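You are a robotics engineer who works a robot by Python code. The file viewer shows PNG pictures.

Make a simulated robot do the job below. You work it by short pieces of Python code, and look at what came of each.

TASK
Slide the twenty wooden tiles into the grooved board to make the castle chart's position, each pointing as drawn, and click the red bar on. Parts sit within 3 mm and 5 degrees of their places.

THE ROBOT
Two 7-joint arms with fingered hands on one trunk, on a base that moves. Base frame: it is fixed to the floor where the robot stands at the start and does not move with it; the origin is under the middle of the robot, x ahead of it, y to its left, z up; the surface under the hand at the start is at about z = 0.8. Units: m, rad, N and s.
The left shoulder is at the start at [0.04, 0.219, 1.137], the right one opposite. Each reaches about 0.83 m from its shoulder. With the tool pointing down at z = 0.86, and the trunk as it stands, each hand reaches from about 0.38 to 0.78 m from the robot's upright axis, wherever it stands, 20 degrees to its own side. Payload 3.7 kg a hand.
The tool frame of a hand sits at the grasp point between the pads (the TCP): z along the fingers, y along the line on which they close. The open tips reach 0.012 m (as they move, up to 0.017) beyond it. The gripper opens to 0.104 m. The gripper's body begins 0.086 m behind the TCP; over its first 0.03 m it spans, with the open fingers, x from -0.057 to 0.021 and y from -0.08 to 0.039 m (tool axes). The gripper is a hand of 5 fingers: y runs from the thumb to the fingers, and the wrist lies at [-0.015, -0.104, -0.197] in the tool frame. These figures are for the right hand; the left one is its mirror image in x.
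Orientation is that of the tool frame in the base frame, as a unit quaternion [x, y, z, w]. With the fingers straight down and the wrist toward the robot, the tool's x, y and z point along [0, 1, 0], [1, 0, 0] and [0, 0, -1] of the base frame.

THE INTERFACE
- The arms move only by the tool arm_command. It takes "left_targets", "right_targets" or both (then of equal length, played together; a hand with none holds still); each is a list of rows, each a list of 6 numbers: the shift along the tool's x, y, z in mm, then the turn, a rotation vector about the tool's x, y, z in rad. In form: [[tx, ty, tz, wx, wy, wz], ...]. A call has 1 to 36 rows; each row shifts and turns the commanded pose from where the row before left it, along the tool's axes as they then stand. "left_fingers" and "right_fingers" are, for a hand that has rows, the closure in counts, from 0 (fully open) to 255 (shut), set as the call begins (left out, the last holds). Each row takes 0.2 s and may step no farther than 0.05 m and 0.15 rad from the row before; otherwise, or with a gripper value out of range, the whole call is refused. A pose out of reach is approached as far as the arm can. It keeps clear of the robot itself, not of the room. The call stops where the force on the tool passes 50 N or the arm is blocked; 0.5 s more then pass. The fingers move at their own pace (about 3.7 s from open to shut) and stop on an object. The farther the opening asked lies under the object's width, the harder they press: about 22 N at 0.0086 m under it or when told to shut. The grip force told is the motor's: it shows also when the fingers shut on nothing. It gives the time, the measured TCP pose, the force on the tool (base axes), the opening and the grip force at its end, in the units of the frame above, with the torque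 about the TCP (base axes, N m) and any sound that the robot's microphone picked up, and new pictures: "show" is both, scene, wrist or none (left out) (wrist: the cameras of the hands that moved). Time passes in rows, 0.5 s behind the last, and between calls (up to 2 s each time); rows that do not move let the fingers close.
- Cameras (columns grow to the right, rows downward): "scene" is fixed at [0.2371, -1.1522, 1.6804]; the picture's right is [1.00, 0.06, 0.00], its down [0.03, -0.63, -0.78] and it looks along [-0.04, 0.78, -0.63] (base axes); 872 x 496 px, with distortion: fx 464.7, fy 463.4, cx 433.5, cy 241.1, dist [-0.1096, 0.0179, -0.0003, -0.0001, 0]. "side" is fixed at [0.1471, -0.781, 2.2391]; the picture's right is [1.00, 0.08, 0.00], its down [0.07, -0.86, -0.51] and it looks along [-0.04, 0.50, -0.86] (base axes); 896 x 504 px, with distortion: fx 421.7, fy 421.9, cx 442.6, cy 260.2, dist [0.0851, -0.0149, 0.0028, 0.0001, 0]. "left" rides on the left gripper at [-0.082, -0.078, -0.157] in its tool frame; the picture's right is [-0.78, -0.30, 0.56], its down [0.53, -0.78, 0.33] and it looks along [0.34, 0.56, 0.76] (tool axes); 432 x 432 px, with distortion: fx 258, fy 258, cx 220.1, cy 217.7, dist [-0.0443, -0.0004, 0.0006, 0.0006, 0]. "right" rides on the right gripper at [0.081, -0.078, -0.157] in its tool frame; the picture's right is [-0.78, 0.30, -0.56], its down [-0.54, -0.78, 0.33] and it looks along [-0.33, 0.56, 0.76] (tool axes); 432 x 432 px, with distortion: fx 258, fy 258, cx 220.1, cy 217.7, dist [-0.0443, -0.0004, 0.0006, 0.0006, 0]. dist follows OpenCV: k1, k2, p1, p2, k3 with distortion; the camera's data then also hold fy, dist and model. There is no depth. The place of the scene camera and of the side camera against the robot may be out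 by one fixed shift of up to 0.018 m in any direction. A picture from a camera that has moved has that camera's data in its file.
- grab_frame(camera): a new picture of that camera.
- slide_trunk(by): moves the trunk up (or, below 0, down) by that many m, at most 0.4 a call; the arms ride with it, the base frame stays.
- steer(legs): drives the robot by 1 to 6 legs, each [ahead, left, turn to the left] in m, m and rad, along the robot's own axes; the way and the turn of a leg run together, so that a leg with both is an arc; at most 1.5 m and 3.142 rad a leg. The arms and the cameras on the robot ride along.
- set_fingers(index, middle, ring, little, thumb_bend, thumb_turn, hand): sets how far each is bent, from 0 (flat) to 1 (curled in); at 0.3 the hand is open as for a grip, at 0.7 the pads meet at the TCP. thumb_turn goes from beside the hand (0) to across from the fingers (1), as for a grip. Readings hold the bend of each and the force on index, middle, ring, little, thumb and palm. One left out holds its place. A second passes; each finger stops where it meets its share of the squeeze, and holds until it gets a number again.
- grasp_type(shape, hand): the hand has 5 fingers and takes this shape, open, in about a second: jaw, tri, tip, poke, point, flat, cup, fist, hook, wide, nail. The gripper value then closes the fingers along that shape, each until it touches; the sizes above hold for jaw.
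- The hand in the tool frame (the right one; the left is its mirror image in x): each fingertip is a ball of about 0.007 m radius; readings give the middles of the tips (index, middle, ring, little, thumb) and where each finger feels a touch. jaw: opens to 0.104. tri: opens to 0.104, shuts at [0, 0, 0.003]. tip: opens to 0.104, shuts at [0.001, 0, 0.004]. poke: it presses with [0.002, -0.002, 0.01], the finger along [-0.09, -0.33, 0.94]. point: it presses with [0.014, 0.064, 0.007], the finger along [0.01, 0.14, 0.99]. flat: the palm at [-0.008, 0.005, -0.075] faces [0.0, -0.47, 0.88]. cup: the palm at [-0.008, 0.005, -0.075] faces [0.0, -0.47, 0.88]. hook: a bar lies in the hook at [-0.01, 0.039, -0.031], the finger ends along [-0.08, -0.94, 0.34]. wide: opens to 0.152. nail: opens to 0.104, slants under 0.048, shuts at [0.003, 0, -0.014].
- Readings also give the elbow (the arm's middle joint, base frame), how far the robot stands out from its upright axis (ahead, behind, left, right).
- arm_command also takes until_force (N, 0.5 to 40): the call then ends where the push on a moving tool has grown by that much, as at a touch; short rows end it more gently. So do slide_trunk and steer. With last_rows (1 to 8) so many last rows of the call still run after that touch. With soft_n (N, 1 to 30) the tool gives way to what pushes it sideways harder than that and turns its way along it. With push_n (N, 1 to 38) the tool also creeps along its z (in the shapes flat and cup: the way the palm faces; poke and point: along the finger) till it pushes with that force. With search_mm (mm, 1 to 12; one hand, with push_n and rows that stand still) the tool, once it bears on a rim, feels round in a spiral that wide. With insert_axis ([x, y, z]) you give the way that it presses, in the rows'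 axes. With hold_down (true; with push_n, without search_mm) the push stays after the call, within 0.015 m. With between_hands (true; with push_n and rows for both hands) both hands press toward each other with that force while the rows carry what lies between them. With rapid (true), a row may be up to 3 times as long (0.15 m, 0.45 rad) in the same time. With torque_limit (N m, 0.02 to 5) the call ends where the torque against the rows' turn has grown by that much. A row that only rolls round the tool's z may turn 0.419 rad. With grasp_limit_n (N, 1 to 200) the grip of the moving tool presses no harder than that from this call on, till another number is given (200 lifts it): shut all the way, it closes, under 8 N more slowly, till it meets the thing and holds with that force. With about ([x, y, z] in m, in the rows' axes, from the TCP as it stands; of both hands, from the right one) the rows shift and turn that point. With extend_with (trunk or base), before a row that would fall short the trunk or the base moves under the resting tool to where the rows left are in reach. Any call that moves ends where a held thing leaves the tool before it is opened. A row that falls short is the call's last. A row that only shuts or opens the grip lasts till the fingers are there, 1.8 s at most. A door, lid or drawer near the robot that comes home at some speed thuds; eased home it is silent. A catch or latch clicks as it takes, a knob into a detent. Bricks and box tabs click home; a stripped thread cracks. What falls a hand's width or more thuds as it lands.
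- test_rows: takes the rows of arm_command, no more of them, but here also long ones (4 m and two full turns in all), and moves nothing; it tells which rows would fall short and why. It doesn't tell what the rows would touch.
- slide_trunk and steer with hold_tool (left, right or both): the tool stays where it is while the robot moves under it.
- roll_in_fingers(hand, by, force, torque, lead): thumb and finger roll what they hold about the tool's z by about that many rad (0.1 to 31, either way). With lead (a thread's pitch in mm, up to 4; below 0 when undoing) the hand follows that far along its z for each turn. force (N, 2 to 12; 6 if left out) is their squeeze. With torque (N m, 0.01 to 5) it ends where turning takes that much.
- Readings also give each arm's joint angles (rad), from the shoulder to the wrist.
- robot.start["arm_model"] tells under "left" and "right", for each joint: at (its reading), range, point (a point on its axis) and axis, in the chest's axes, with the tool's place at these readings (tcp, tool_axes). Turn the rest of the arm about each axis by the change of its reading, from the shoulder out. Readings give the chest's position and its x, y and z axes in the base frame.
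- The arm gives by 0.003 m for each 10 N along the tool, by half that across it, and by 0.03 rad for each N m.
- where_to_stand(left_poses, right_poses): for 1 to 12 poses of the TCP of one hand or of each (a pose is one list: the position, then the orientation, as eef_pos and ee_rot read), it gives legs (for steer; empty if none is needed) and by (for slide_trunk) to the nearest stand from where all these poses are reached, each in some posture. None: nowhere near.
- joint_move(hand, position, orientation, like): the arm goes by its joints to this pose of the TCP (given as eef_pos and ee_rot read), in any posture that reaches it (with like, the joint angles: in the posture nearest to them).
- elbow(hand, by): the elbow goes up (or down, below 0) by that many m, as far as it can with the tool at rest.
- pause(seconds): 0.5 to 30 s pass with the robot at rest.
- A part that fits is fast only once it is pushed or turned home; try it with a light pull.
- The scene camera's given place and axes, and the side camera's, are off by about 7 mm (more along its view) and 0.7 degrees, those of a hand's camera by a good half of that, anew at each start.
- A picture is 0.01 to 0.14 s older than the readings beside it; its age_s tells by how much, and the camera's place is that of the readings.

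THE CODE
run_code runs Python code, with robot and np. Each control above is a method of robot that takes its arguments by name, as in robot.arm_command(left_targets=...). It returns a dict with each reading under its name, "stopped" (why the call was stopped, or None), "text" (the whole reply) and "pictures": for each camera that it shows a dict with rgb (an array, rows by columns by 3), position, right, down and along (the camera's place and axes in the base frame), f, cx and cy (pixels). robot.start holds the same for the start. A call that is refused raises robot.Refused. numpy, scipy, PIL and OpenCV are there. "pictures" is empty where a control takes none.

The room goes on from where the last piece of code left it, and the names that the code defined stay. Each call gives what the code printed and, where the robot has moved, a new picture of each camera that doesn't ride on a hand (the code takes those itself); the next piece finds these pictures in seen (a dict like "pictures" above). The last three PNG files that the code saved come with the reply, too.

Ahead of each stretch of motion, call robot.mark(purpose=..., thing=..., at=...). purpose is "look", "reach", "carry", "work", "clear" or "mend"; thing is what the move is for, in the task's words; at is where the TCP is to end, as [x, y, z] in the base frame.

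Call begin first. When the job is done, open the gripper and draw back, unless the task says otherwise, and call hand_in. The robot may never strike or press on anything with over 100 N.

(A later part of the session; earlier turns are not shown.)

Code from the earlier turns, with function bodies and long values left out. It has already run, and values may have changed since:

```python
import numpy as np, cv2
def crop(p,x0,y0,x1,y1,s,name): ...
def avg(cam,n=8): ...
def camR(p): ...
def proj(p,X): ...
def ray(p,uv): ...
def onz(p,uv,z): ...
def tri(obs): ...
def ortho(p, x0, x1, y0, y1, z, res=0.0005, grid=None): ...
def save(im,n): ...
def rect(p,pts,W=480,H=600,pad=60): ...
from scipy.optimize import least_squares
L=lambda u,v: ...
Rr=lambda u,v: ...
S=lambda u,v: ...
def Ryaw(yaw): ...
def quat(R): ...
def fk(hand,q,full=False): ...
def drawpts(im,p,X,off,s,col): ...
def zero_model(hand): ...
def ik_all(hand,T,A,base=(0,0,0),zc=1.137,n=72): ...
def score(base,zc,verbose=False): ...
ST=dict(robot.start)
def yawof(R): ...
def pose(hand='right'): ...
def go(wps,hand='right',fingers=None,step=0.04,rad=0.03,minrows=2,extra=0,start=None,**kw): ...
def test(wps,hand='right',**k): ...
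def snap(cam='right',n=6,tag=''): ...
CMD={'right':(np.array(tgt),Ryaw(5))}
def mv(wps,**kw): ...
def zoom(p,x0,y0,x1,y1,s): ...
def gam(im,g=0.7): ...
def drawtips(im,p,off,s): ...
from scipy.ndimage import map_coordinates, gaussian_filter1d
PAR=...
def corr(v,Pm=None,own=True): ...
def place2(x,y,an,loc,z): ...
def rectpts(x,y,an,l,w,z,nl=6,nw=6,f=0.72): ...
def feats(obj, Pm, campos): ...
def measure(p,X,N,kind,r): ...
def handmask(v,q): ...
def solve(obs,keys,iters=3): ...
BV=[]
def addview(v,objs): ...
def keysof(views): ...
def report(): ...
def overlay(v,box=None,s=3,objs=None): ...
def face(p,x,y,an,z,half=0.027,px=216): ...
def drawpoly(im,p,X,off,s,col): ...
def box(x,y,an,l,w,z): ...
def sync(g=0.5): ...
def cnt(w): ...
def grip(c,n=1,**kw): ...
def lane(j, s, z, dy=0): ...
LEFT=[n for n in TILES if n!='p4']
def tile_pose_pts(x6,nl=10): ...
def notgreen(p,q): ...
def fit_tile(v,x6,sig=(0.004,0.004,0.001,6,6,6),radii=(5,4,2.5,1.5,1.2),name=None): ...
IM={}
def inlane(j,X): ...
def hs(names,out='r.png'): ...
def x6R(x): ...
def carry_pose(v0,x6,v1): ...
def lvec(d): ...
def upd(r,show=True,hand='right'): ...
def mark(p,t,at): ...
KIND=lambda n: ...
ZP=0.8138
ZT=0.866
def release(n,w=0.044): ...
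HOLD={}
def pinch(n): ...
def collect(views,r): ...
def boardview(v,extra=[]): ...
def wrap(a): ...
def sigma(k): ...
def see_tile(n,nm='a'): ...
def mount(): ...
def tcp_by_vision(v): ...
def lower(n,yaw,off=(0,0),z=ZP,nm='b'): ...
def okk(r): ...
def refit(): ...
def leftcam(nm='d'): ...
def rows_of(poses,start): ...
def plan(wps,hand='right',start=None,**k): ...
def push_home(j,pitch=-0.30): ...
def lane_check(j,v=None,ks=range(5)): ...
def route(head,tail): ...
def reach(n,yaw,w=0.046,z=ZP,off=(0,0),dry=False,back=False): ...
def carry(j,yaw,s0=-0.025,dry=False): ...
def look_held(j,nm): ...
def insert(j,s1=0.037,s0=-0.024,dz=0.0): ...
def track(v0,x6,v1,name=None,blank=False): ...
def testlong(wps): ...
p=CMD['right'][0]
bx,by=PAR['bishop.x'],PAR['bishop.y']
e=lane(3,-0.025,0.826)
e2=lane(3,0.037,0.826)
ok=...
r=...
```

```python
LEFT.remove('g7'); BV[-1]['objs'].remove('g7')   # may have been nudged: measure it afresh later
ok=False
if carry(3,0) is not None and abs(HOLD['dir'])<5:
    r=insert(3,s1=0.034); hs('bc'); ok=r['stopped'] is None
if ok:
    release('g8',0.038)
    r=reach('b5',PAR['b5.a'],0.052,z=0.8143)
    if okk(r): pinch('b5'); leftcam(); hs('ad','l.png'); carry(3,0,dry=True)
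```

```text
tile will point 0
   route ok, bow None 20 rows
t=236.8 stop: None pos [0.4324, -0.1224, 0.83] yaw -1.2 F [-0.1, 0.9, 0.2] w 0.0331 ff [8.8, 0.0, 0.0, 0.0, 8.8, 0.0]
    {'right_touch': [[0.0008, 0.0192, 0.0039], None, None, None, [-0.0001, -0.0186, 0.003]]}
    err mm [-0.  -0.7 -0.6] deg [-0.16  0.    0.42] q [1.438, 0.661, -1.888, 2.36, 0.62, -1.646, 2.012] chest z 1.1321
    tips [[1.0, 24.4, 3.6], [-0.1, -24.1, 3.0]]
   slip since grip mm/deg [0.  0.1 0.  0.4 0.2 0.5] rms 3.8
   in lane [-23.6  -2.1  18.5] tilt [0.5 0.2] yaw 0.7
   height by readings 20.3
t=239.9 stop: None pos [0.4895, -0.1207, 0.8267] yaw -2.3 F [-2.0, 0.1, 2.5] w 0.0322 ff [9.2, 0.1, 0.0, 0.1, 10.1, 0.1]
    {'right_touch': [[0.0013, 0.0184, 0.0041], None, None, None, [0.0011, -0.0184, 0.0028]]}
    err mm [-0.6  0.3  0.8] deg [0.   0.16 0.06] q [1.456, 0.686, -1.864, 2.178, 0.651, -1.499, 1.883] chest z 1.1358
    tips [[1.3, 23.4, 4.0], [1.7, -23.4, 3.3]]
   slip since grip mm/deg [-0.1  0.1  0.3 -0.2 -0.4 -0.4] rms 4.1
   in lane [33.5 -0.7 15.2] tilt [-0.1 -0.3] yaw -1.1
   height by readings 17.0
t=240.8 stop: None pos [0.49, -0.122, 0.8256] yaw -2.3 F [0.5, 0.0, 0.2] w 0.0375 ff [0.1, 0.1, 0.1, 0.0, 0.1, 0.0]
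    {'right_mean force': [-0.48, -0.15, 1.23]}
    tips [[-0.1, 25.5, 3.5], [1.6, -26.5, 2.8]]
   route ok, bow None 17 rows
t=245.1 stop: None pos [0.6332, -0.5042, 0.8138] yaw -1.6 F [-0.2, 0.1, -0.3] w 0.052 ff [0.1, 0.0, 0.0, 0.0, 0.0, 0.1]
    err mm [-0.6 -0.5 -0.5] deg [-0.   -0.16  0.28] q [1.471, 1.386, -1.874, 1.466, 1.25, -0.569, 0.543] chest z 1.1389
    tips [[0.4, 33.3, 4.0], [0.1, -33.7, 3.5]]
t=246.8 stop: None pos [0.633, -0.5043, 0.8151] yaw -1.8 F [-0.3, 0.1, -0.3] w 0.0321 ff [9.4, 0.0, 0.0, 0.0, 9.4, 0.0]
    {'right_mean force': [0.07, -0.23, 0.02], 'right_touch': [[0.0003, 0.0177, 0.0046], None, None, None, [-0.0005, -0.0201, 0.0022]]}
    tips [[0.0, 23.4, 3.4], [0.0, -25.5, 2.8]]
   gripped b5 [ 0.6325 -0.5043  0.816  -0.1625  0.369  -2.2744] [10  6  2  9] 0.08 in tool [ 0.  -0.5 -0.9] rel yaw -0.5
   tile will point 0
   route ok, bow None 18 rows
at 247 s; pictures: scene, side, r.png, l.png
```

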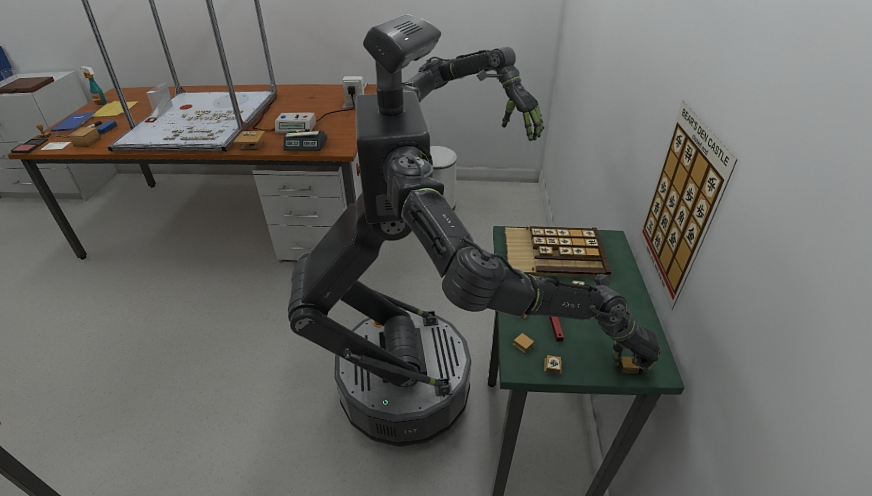

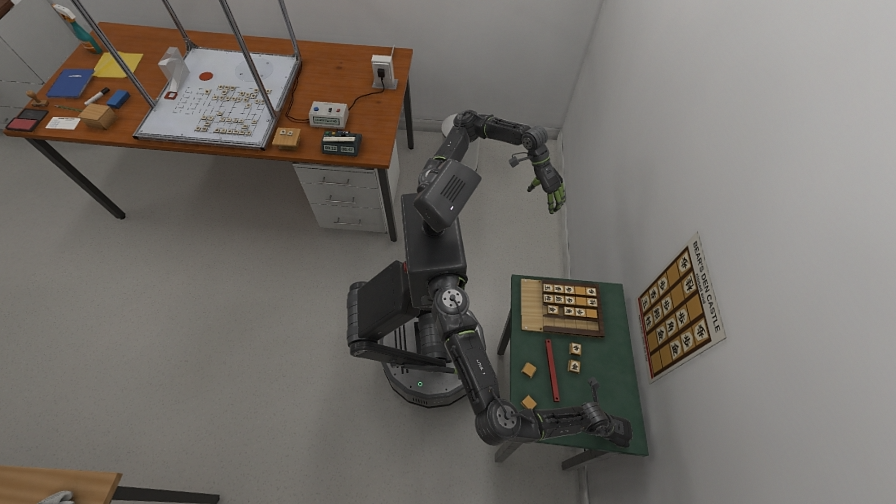

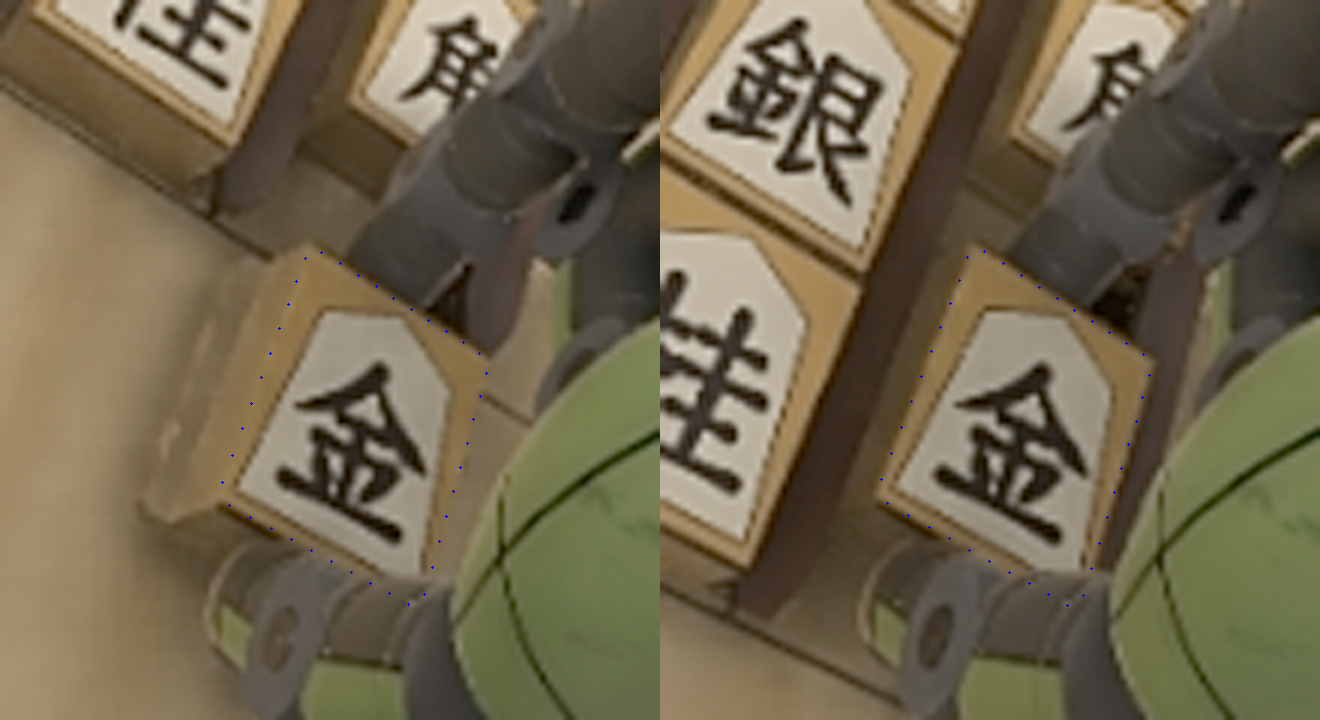

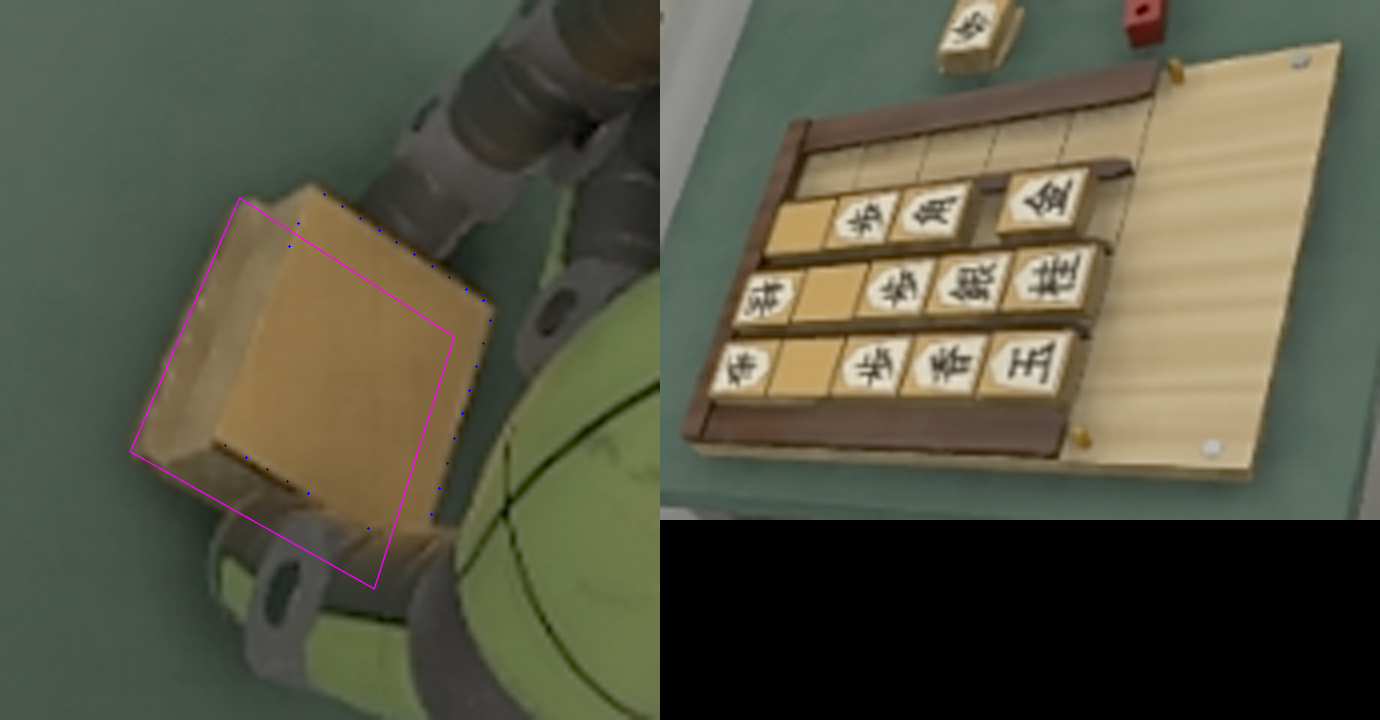

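```python
r=None
if carry(3,0) is not None:
    r=insert(3,s1=-0.002); hs('bc','l.png')
if r and r['stopped'] is None:
    r=push_home(3)
    if r:
        v=lane_check(3); save(gam(zoom(v,50,90,330,380,3)),'r.png')
```

```text
tile will point 0
   route ok, bow None 18 rows
t=251.3 stop: None pos [0.4298, -0.123, 0.8317] yaw -0.5 F [0.7, -0.2, -0.6] w 0.0314 ff [9.4, 0.0, 0.1, 0.0, 9.4, 0.1]
    {'right_touch': [[-0.0003, 0.0184, 0.0038], None, None, None, [0.0001, -0.02, 0.0034]]}
    err mm [-2.3 -1.  -0.1] deg [ 0.24 -0.08  0.08] q [1.445, 0.667, -1.901, 2.367, 0.611, -1.63, 2.011] chest z 1.1348
    tips [[0.0, 23.4, 3.4], [0.0, -25.5, 2.8]]
   in lane [-25.6  -0.7  21.7] tilt [-0.   0.5] yaw 0.0
   height by readings 20.8
t=253.1 stop: None pos [0.4558, -0.1234, 0.8266] yaw -0.5 F [-0.5, 0.7, -0.7] w 0.0314 ff [9.4, 0.0, 0.1, 0.0, 9.6, 0.0]
    {'right_touch': [[0.0, 0.0181, 0.0042], None, None, None, [-0.0005, -0.0195, 0.0024]]}
    err mm [ 1.  -1.3 -0.3] deg [ 0.24 -0.08  0.1 ] q [1.449, 0.688, -1.89, 2.293, 0.614, -1.559, 1.946] chest z 1.1348
    tips [[0.2, 22.1, 4.5], [0.0, -25.5, 2.8]]
   in lane [-1.1  0.  17.3] tilt [-0.1  0.5] yaw -0.0
   height by readings 15.7
t=254.0 stop: None pos [0.4558, -0.1237, 0.8268] yaw -0.5 F [-0.2, 0.7, 0.5] w 0.0369 ff [0.3, 0.1, 0.0, 0.0, 0.1, 0.1]
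    {'right_mean force': [-0.13, 0.29, -0.21]}
    tips [[0.7, 24.9, 4.4], [-0.4, -27.8, 2.9]]
t=257.8 stop: stopped in row 14 (right hand): the force on the tool changed by as much as was asked; the commanded pose now lies on the row's line, as far along as the tool got pos [0.4786, -0.1227, 0.8368] yaw -0.4 F [-5.1, 0.5, 0.3] w 0.0385 ff [0.1, 0.0, 0.0, 0.0, 4.8, 0.1]
    {'right_touch': [None, None, None, None, [0.0002, -0.0223, 0.0051]]}
   pushed 25.9 of 23.8
   lane 3 row 1 off mm [ 1.4 -0.7 -0.1] yaw 0.0 [10  8 10  9]
   lane 3 row 2 off mm [ 0.9 -0.7  0. ] yaw 0.1 [ 7 10 10  5]
   lane 3 row 3 off mm [ 0.6 -0.4 -0. ] yaw -0.5 [10  7 10  4]
   lane 3 row 4 off mm [ 0.2 -0.5  0. ] yaw -1.0 [10 10 10 10]
   lane 3 row 5 off mm [0.4 0.  0. ] yaw 0.2 [10 10 10 10]
at 258 s; pictures: scene, side, l.png, r.png
```

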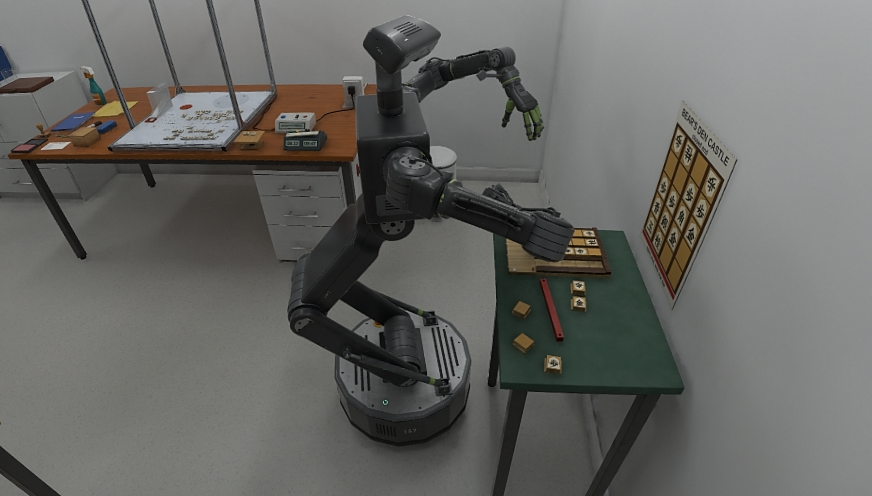

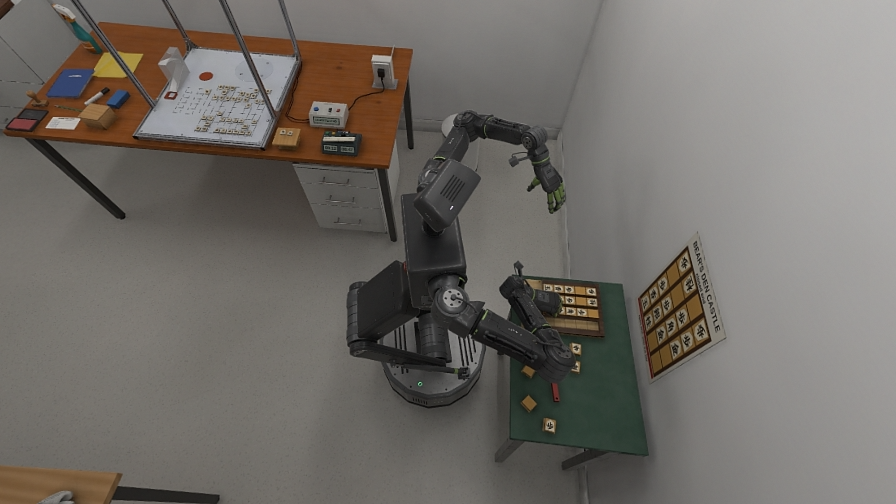

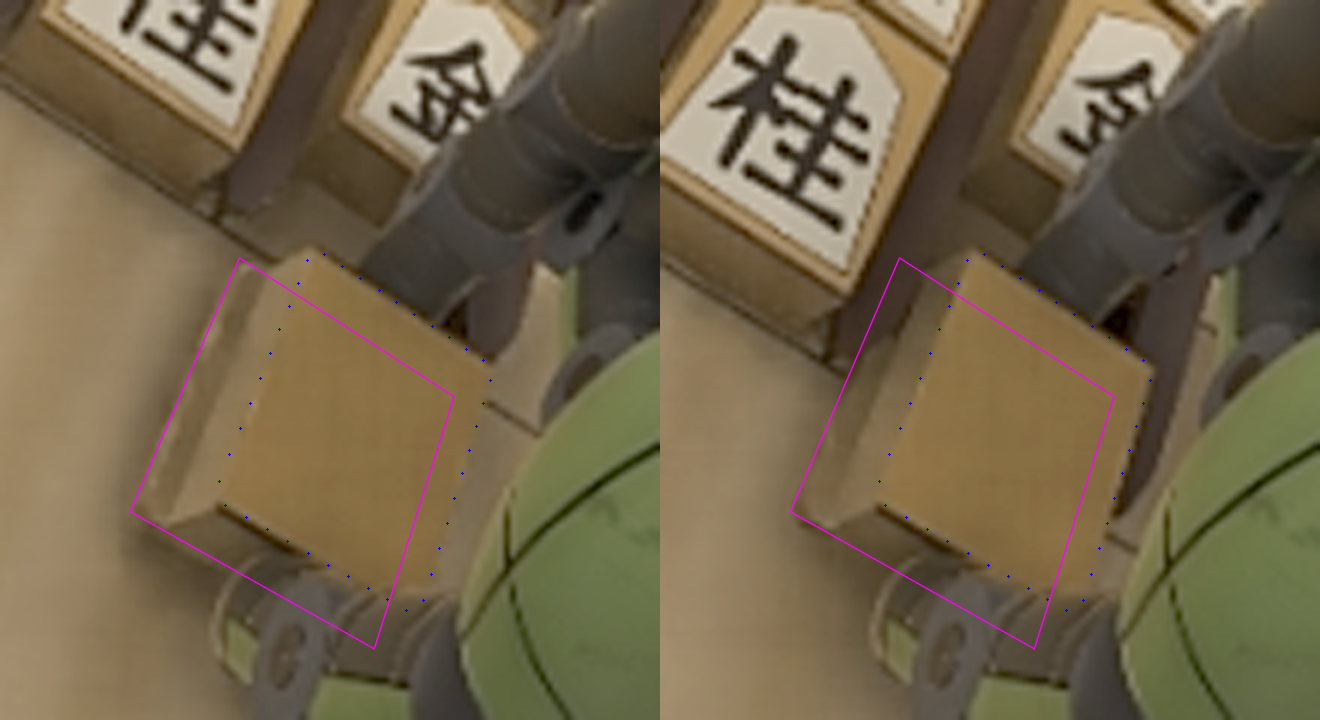

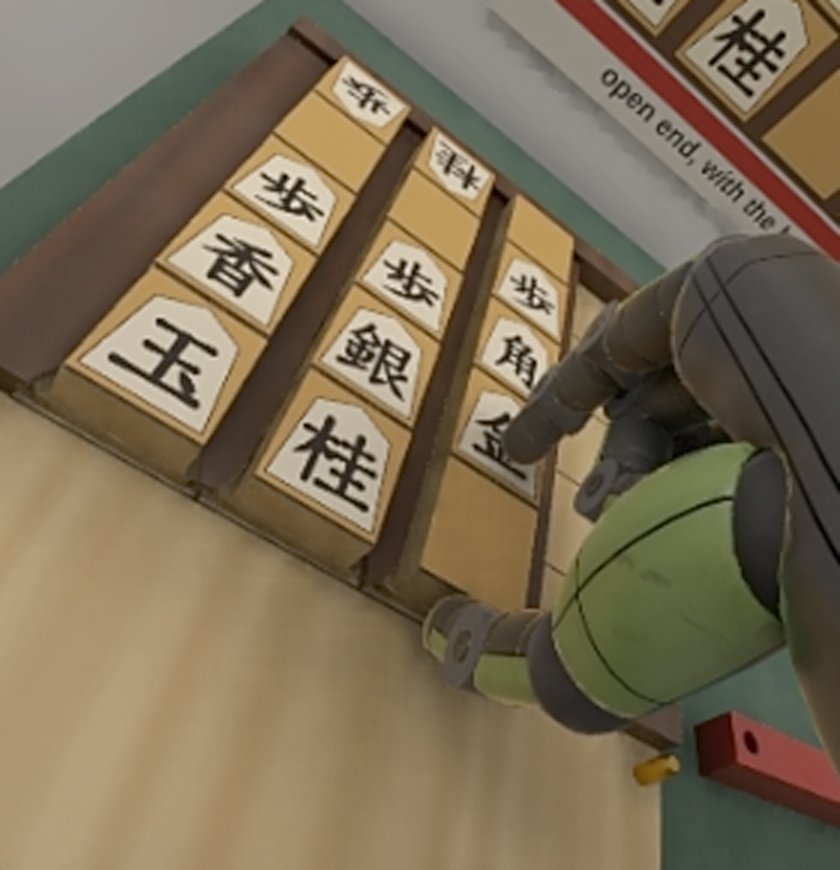

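```python
CMD['right']=(CMD['right'][0]+[0.0012,0,0],CMD['right'][1])
yw=PAR['p6.a']+180
r=reach('p6',yw,0.040,z=0.842,off=(-0.001,0),back=True)
if okk(r): r=lower('p6',yw,off=(-0.001,0),z=0.8148)
if okk(r):
    pinch('p6'); hs('ba','l.png'); carry(4,0,dry=True)
    for v in BV[-2:]: print(fit_tile(v,[PAR['g7.x'],PAR['g7.y']+0.001,PAR['zt'],0,0,PAR['g7.a']],sig=(0.003,0.003,0.0003,0.5,0.5,5),radii=(4,3,2,1.5),name='c'))
    hs('c')
```

```text
route ok, bow None 18 rows
t=262.4 stop: None pos [0.5619, -0.2568, 0.8416] yaw 82.1 F [0.1, -0.2, -0.2] w 0.0386 ff [0.0, 0.0, 0.0, 0.0, 0.0, 0.1]
    err mm [ 0.1 -1.7 -0.4] deg [ 0.12  0.11 -0.27] q [1.599, 1.11, -1.93, 1.6, 2.168, -0.822, -1.065] chest z 1.1378
    tips [[0.1, 26.9, 4.0], [0.1, -27.8, 3.3]]
   seen p6 [  0.5616  -0.2559   0.8161   0.0307   0.2436 -97.2249] [ 6  6  4 10] model [  0.5617  -0.2561 -97.6358]
   tcp vision-reading [ 0.8  0.6 -0.1]
t=264.0 stop: None pos [0.5625, -0.2538, 0.8151] yaw 82.8 F [0.0, 0.3, -0.3] w 0.0386 ff [0.1, 0.1, 0.0, 0.0, 0.0, 0.0]
    err mm [1.1 1.  0.1] deg [ 0.11 -0.01  0.41] q [1.555, 1.079, -1.96, 1.569, 2.199, -0.77, -1.126] chest z 1.137
    tips [[0.1, 26.9, 4.0], [0.1, -27.8, 3.3]]
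t=265.1 stop: None pos [0.5624, -0.2539, 0.8149] yaw 82.8 F [-0.9, 0.6, -0.7] w 0.0319 ff [10.1, 0.0, 0.0, 0.1, 10.1, 0.0]
    {'right_mean force': [-0.06, -0.05, 0.13], 'right_touch': [[0.0002, 0.0174, 0.0037], None, None, None, [0.0001, -0.0205, 0.0036]]}
    tips [[0.5, 23.3, 4.2], [-0.1, -25.1, 2.8]]
   gripped p6 [  0.5615  -0.254    0.8161  -0.0519   0.5879 -97.3173] [ 4  3  0 10] 0.1 in tool [ 0.9 -0.2 -1.2] rel yaw -180.1
   tile will point -180
   route ok, bow None 17 rows
(array([ 0.5517, -0.3163,  0.8162,  0.0542, -0.0993, 80.1852]), array([10, 10, 10, 10]), np.float64(0.09423355232546923))
(array([ 0.5516, -0.3163,  0.8164,  0.1838, -0.0994, 80.2837]), array([ 7, 10, 10,  5]), np.float64(0.07367284002720896))
at 265 s; pictures: scene, side, l.png, r.png
```

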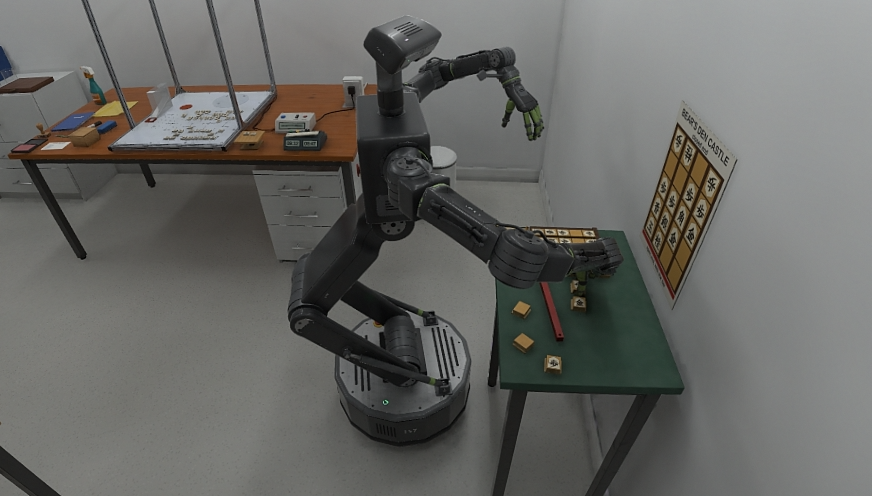

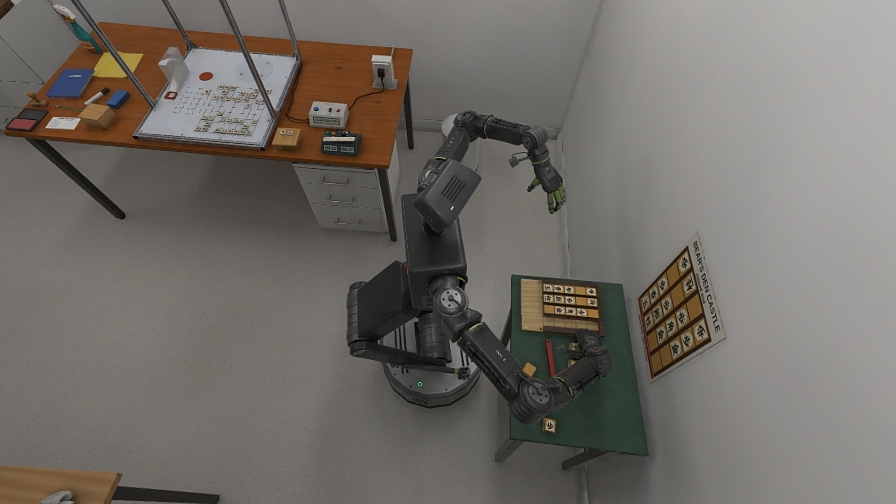

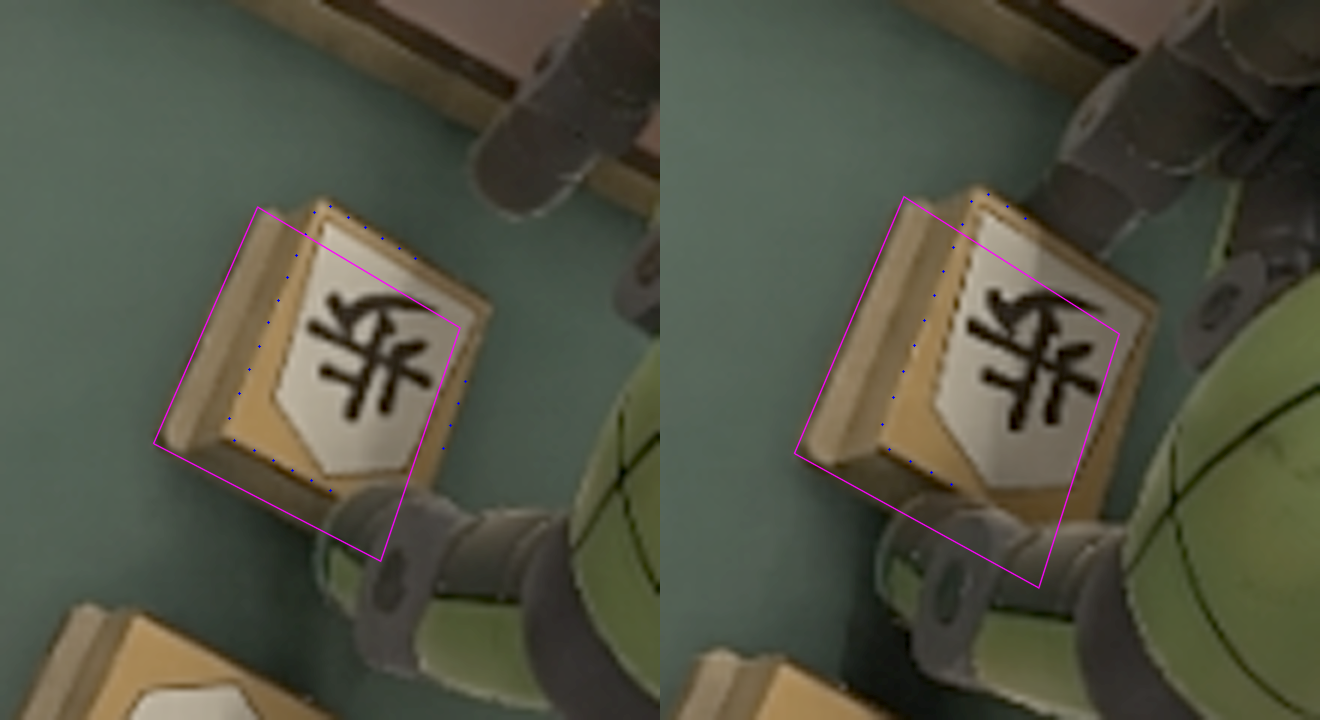

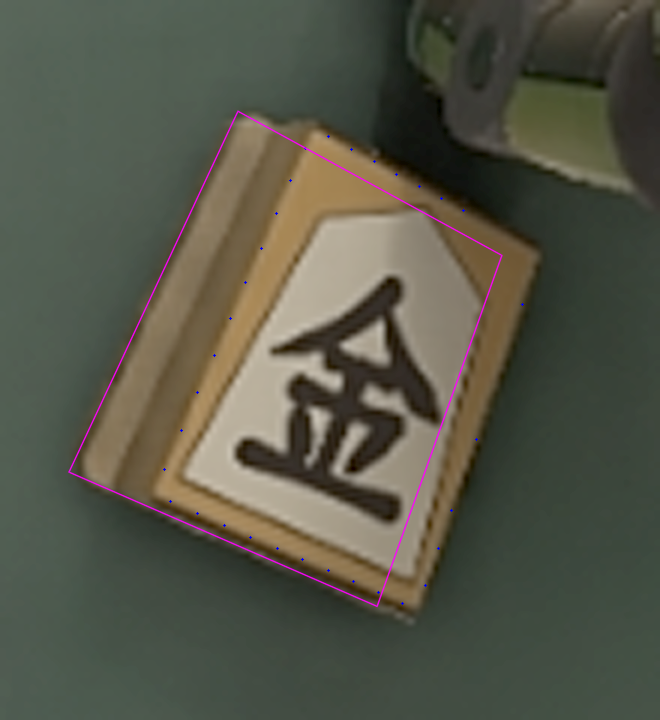

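```python
LEFT.append('g7')
ok=False
if carry(4,0) is not None and abs(HOLD['dir'])>175:
    r=insert(4); hs('bc'); ok=r['stopped'] is None
if ok:
    release('p6',0.039)
    r=reach('p12',PAR['p12.a'],0.051,z=0.8145)
    if okk(r): pinch('p12'); leftcam(); hs('ad','l.png'); carry(4,0,dry=True)
```

```text
tile will point -180
   route ok, bow None 17 rows
t=269.0 stop: None pos [0.4312, -0.1648, 0.8312] yaw -0.8 F [0.4, -0.6, -0.4] w 0.0316 ff [9.9, 0.0, 0.1, 0.0, 9.8, 0.1]
    {'right_touch': [[-0.0004, 0.0175, 0.0041], None, None, None, [0.0015, -0.0202, 0.0033]]}
    err mm [ 0.3  1.2 -0.3] deg [-0.25 -0.24  0.16] q [1.504, 0.81, -2.004, 2.436, 0.555, -1.555, 1.993] chest z 1.1377
    tips [[0.5, 23.3, 4.2], [0.9, -24.5, 2.6]]
   slip since grip mm/deg [-0.   0.4 -0.1 -0.4 -0.  -0.5] rms 7.0
   in lane [-25.4   0.5  20.3] tilt [0.1 0.7] yaw 179.9
   height by readings 20.5
t=272.5 stop: None pos [0.494, -0.1657, 0.8273] yaw -0.8 F [0.7, -1.0, -0.4] w 0.0316 ff [9.6, 0.0, 0.0, 0.1, 10.1, 0.0]
    {'right_touch': [[-0.0002, 0.0175, 0.0048], None, None, None, [0.0009, -0.0197, 0.0033]]}
    err mm [0.7 1.5 0.5] deg [-0.33 -0.32  0.09] q [1.539, 0.831, -1.979, 2.239, 0.614, -1.381, 1.845] chest z 1.1378
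    tips [[-0.1, 22.2, 4.4], [0.9, -24.5, 2.6]]
   slip since grip mm/deg [-0.1  0.3  0.   0.1 -0.2 -0.4] rms 7.0
   in lane [37.2  0.4 16.2] tilt [0.4 0.6] yaw 180.0
   height by readings 16.6
t=273.6 stop: None pos [0.4936, -0.1653, 0.8267] yaw -0.6 F [-0.2, -0.4, -0.5] w 0.0382 ff [0.1, 0.0, 0.0, 0.0, 0.0, 0.0]
    {'right_mean force': [-0.2, -0.25, 0.15]}
    tips [[0.2, 26.0, 3.8], [-0.3, -27.6, 2.7]]
   route ok, bow None 17 rows
t=277.4 stop: None pos [0.4587, -0.5077, 0.8133] yaw 80.6 F [-0.2, -0.6, 0.3] w 0.0504 ff [0.0, 0.0, 0.0, 0.1, 0.0, 0.1]
    err mm [ 0.4  0.5 -1.2] deg [-0.03 -0.34 -0.21] q [1.778, 1.641, -2.176, 1.452, 2.313, -1.15, -1.693] chest z 1.1369
    tips [[-0.4, 31.9, 4.5], [-0.1, -34.4, 3.4]]
t=278.9 stop: None pos [0.4586, -0.5077, 0.8135] yaw 80.6 F [0.7, 0.7, -0.9] w 0.0338 ff [9.5, 0.0, 0.0, 0.0, 9.6, 0.0]
    {'right_mean force': [-0.02, 0.21, 0.16], 'right_touch': [[0.0011, 0.0179, 0.0036], None, None, None, [-0.0003, -0.0201, 0.0032]]}
    tips [[0.5, 22.7, 3.4], [0.4, -24.4, 2.6]]
   gripped p12 [ 0.4582 -0.5088  0.816   0.0379 -0.177  81.609 ] [ 4  4 10  0] 0.05 in tool [ 0.2 -1.1 -2.5] rel yaw 1.0
   tile will point 0
   route ok, bow 0.475 17 rows
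at 279 s; pictures: scene, side, r.png, l.png
```

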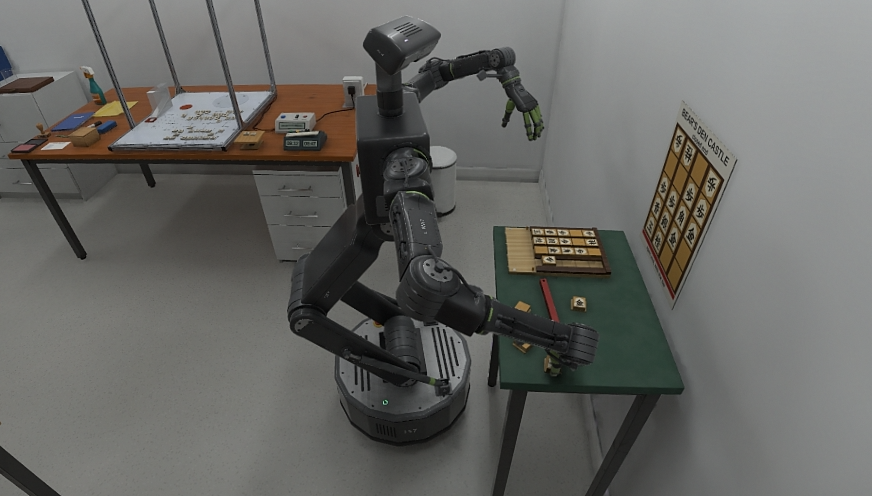

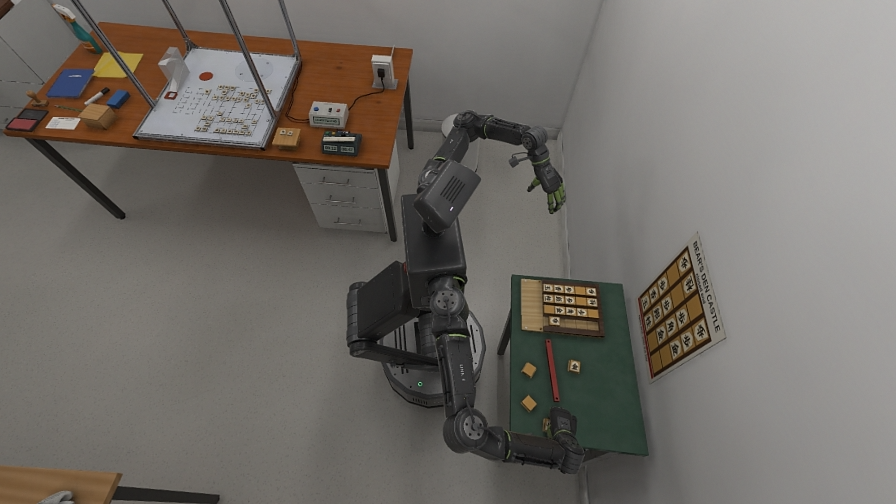

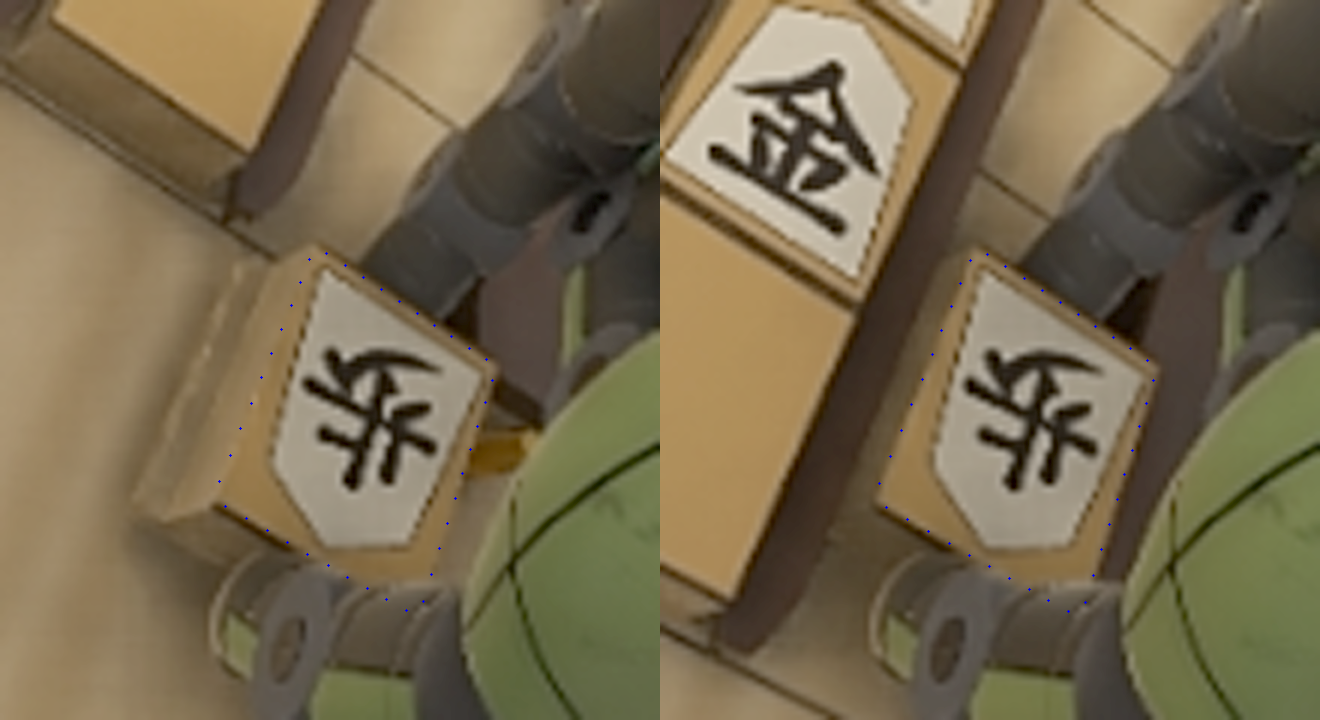

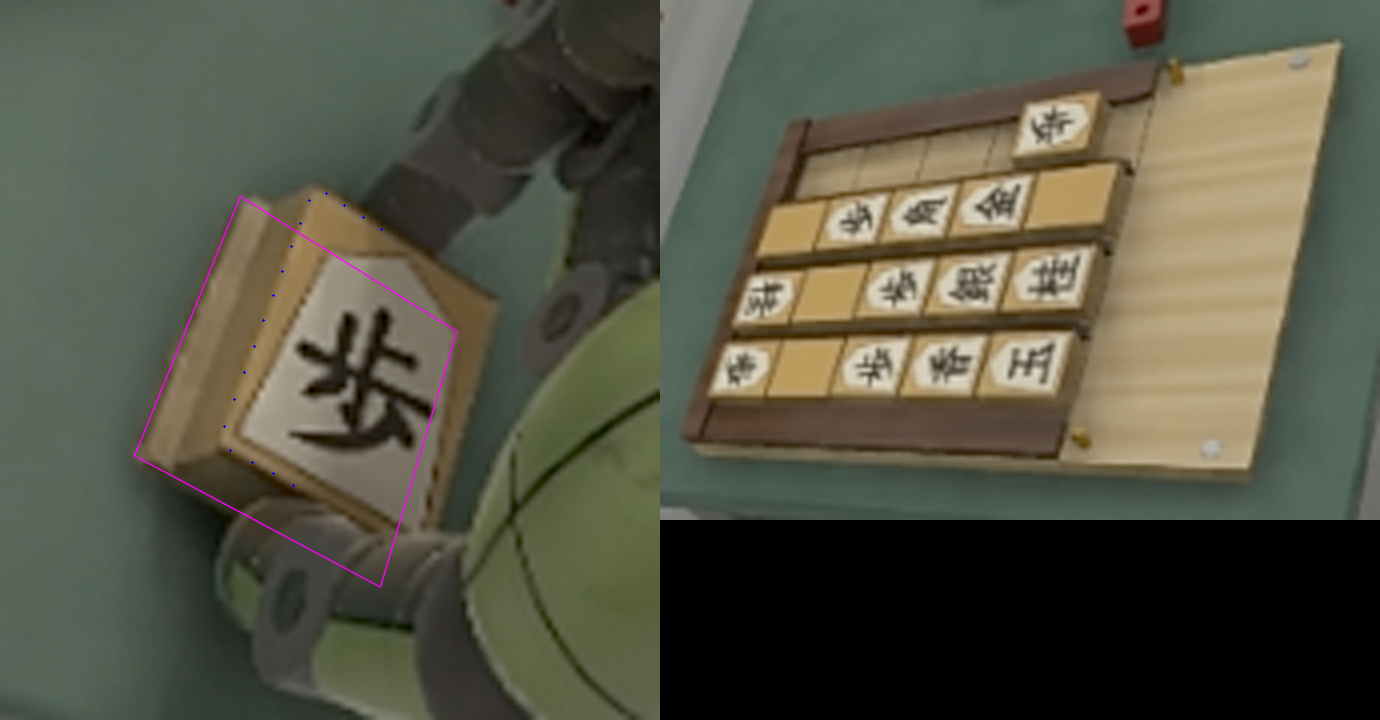

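```python
ok=False
if carry(4,0) is not None and abs(HOLD['dir'])<5:
    r=insert(4); hs('bc'); ok=r['stopped'] is None
if ok:
    release('p12',0.039)
    r=reach('g7',PAR['g7.a'],0.051,z=0.8145)
    if okk(r): pinch('g7'); leftcam(); hs('ad','l.png'); carry(4,0,dry=True)
```

```text
tile will point 0
   route ok, bow 0.475 17 rows
t=282.9 stop: None pos [0.4323, -0.163, 0.8299] yaw -1.9 F [1.1, 0.2, -0.3] w 0.0338 ff [9.6, 0.1, 0.0, 0.0, 9.5, 0.0]
    {'right_touch': [[0.0014, 0.0183, 0.0036], None, None, None, [0.0004, -0.0201, 0.0028]]}
    err mm [ 0.4  2.3 -0.3] deg [-0.   -0.16  0.13] q [1.466, 0.806, -1.965, 2.428, 0.553, -1.58, 1.995] chest z 1.1392
    tips [[0.5, 22.7, 3.4], [0.4, -24.4, 2.6]]
   slip since grip mm/deg [ 0.  -0.  -0.  -0.   0.1  0. ] rms 3.2
   in lane [-24.1   2.8  21.1] tilt [ 0.3 -0.2] yaw 0.0
   height by readings 20.6
t=286.2 stop: None pos [0.4928, -0.1676, 0.8241] yaw -1.9 F [-0.7, 0.2, -0.3] w 0.0333 ff [9.4, 0.0, 0.1, 0.1, 9.5, 0.0]
    {'right_touch': [[0.0004, 0.0181, 0.0034], None, None, None, [0.001, -0.0204, 0.0032]]}
    err mm [-0.3  0.7 -1.3] deg [-0.   -0.16  0.13] q [1.499, 0.84, -1.944, 2.238, 0.602, -1.401, 1.847] chest z 1.1397
    tips [[0.5, 22.7, 3.4], [1.1, -24.7, 2.1]]
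   slip since grip mm/deg [-0.   0.3 -0.1 -0.4 -0.3 -0.8] rms 5.1
   in lane [37.2  0.4 16. ] tilt [-0.1 -0.6] yaw -0.9
   height by readings 14.8
t=287.1 stop: None pos [0.4926, -0.1676, 0.8241] yaw -1.9 F [-0.3, 0.4, 0.6] w 0.0376 ff [0.2, 0.0, 0.0, 0.0, 0.1, 0.0]
    {'right_mean force': [-0.13, 0.13, 0.21]}
    tips [[-0.4, 25.2, 4.4], [1.8, -27.7, 3.0]]
   route ok, bow None 17 rows
t=290.9 stop: None pos [0.5522, -0.3161, 0.8147] yaw 80.4 F [0.3, -0.6, -0.7] w 0.0504 ff [0.0, 0.0, 0.1, 0.0, 0.1, 0.1]
    err mm [0.4 0.3 0.2] deg [0.01 0.11 0.19] q [1.557, 1.218, -1.962, 1.567, 2.231, -0.826, -1.229] chest z 1.1368
    tips [[0.2, 32.0, 3.6], [-0.3, -34.0, 2.8]]
t=292.4 stop: None pos [0.5521, -0.3165, 0.8144] yaw 80.4 F [-0.1, 0.3, 0.1] w 0.0329 ff [8.7, 0.0, 0.0, 0.0, 8.7, 0.0]
    {'right_mean force': [-0.04, 0.3, 0.03], 'right_touch': [[0.0002, 0.0183, 0.0038], None, None, None, [-0.0003, -0.0198, 0.0033]]}
    tips [[-0.7, 21.9, 4.2], [-0.4, -26.4, 3.1]]
   gripped g7 [ 0.552  -0.3165  0.816   0.0061 -0.1415 79.7184] [ 3  4 10  0] 0.06 in tool [ 0.1 -0.1 -1.6] rel yaw -0.6
   tile will point 0
   route ok, bow None 17 rows
at 292 s; pictures: scene, side, r.png, l.png
```

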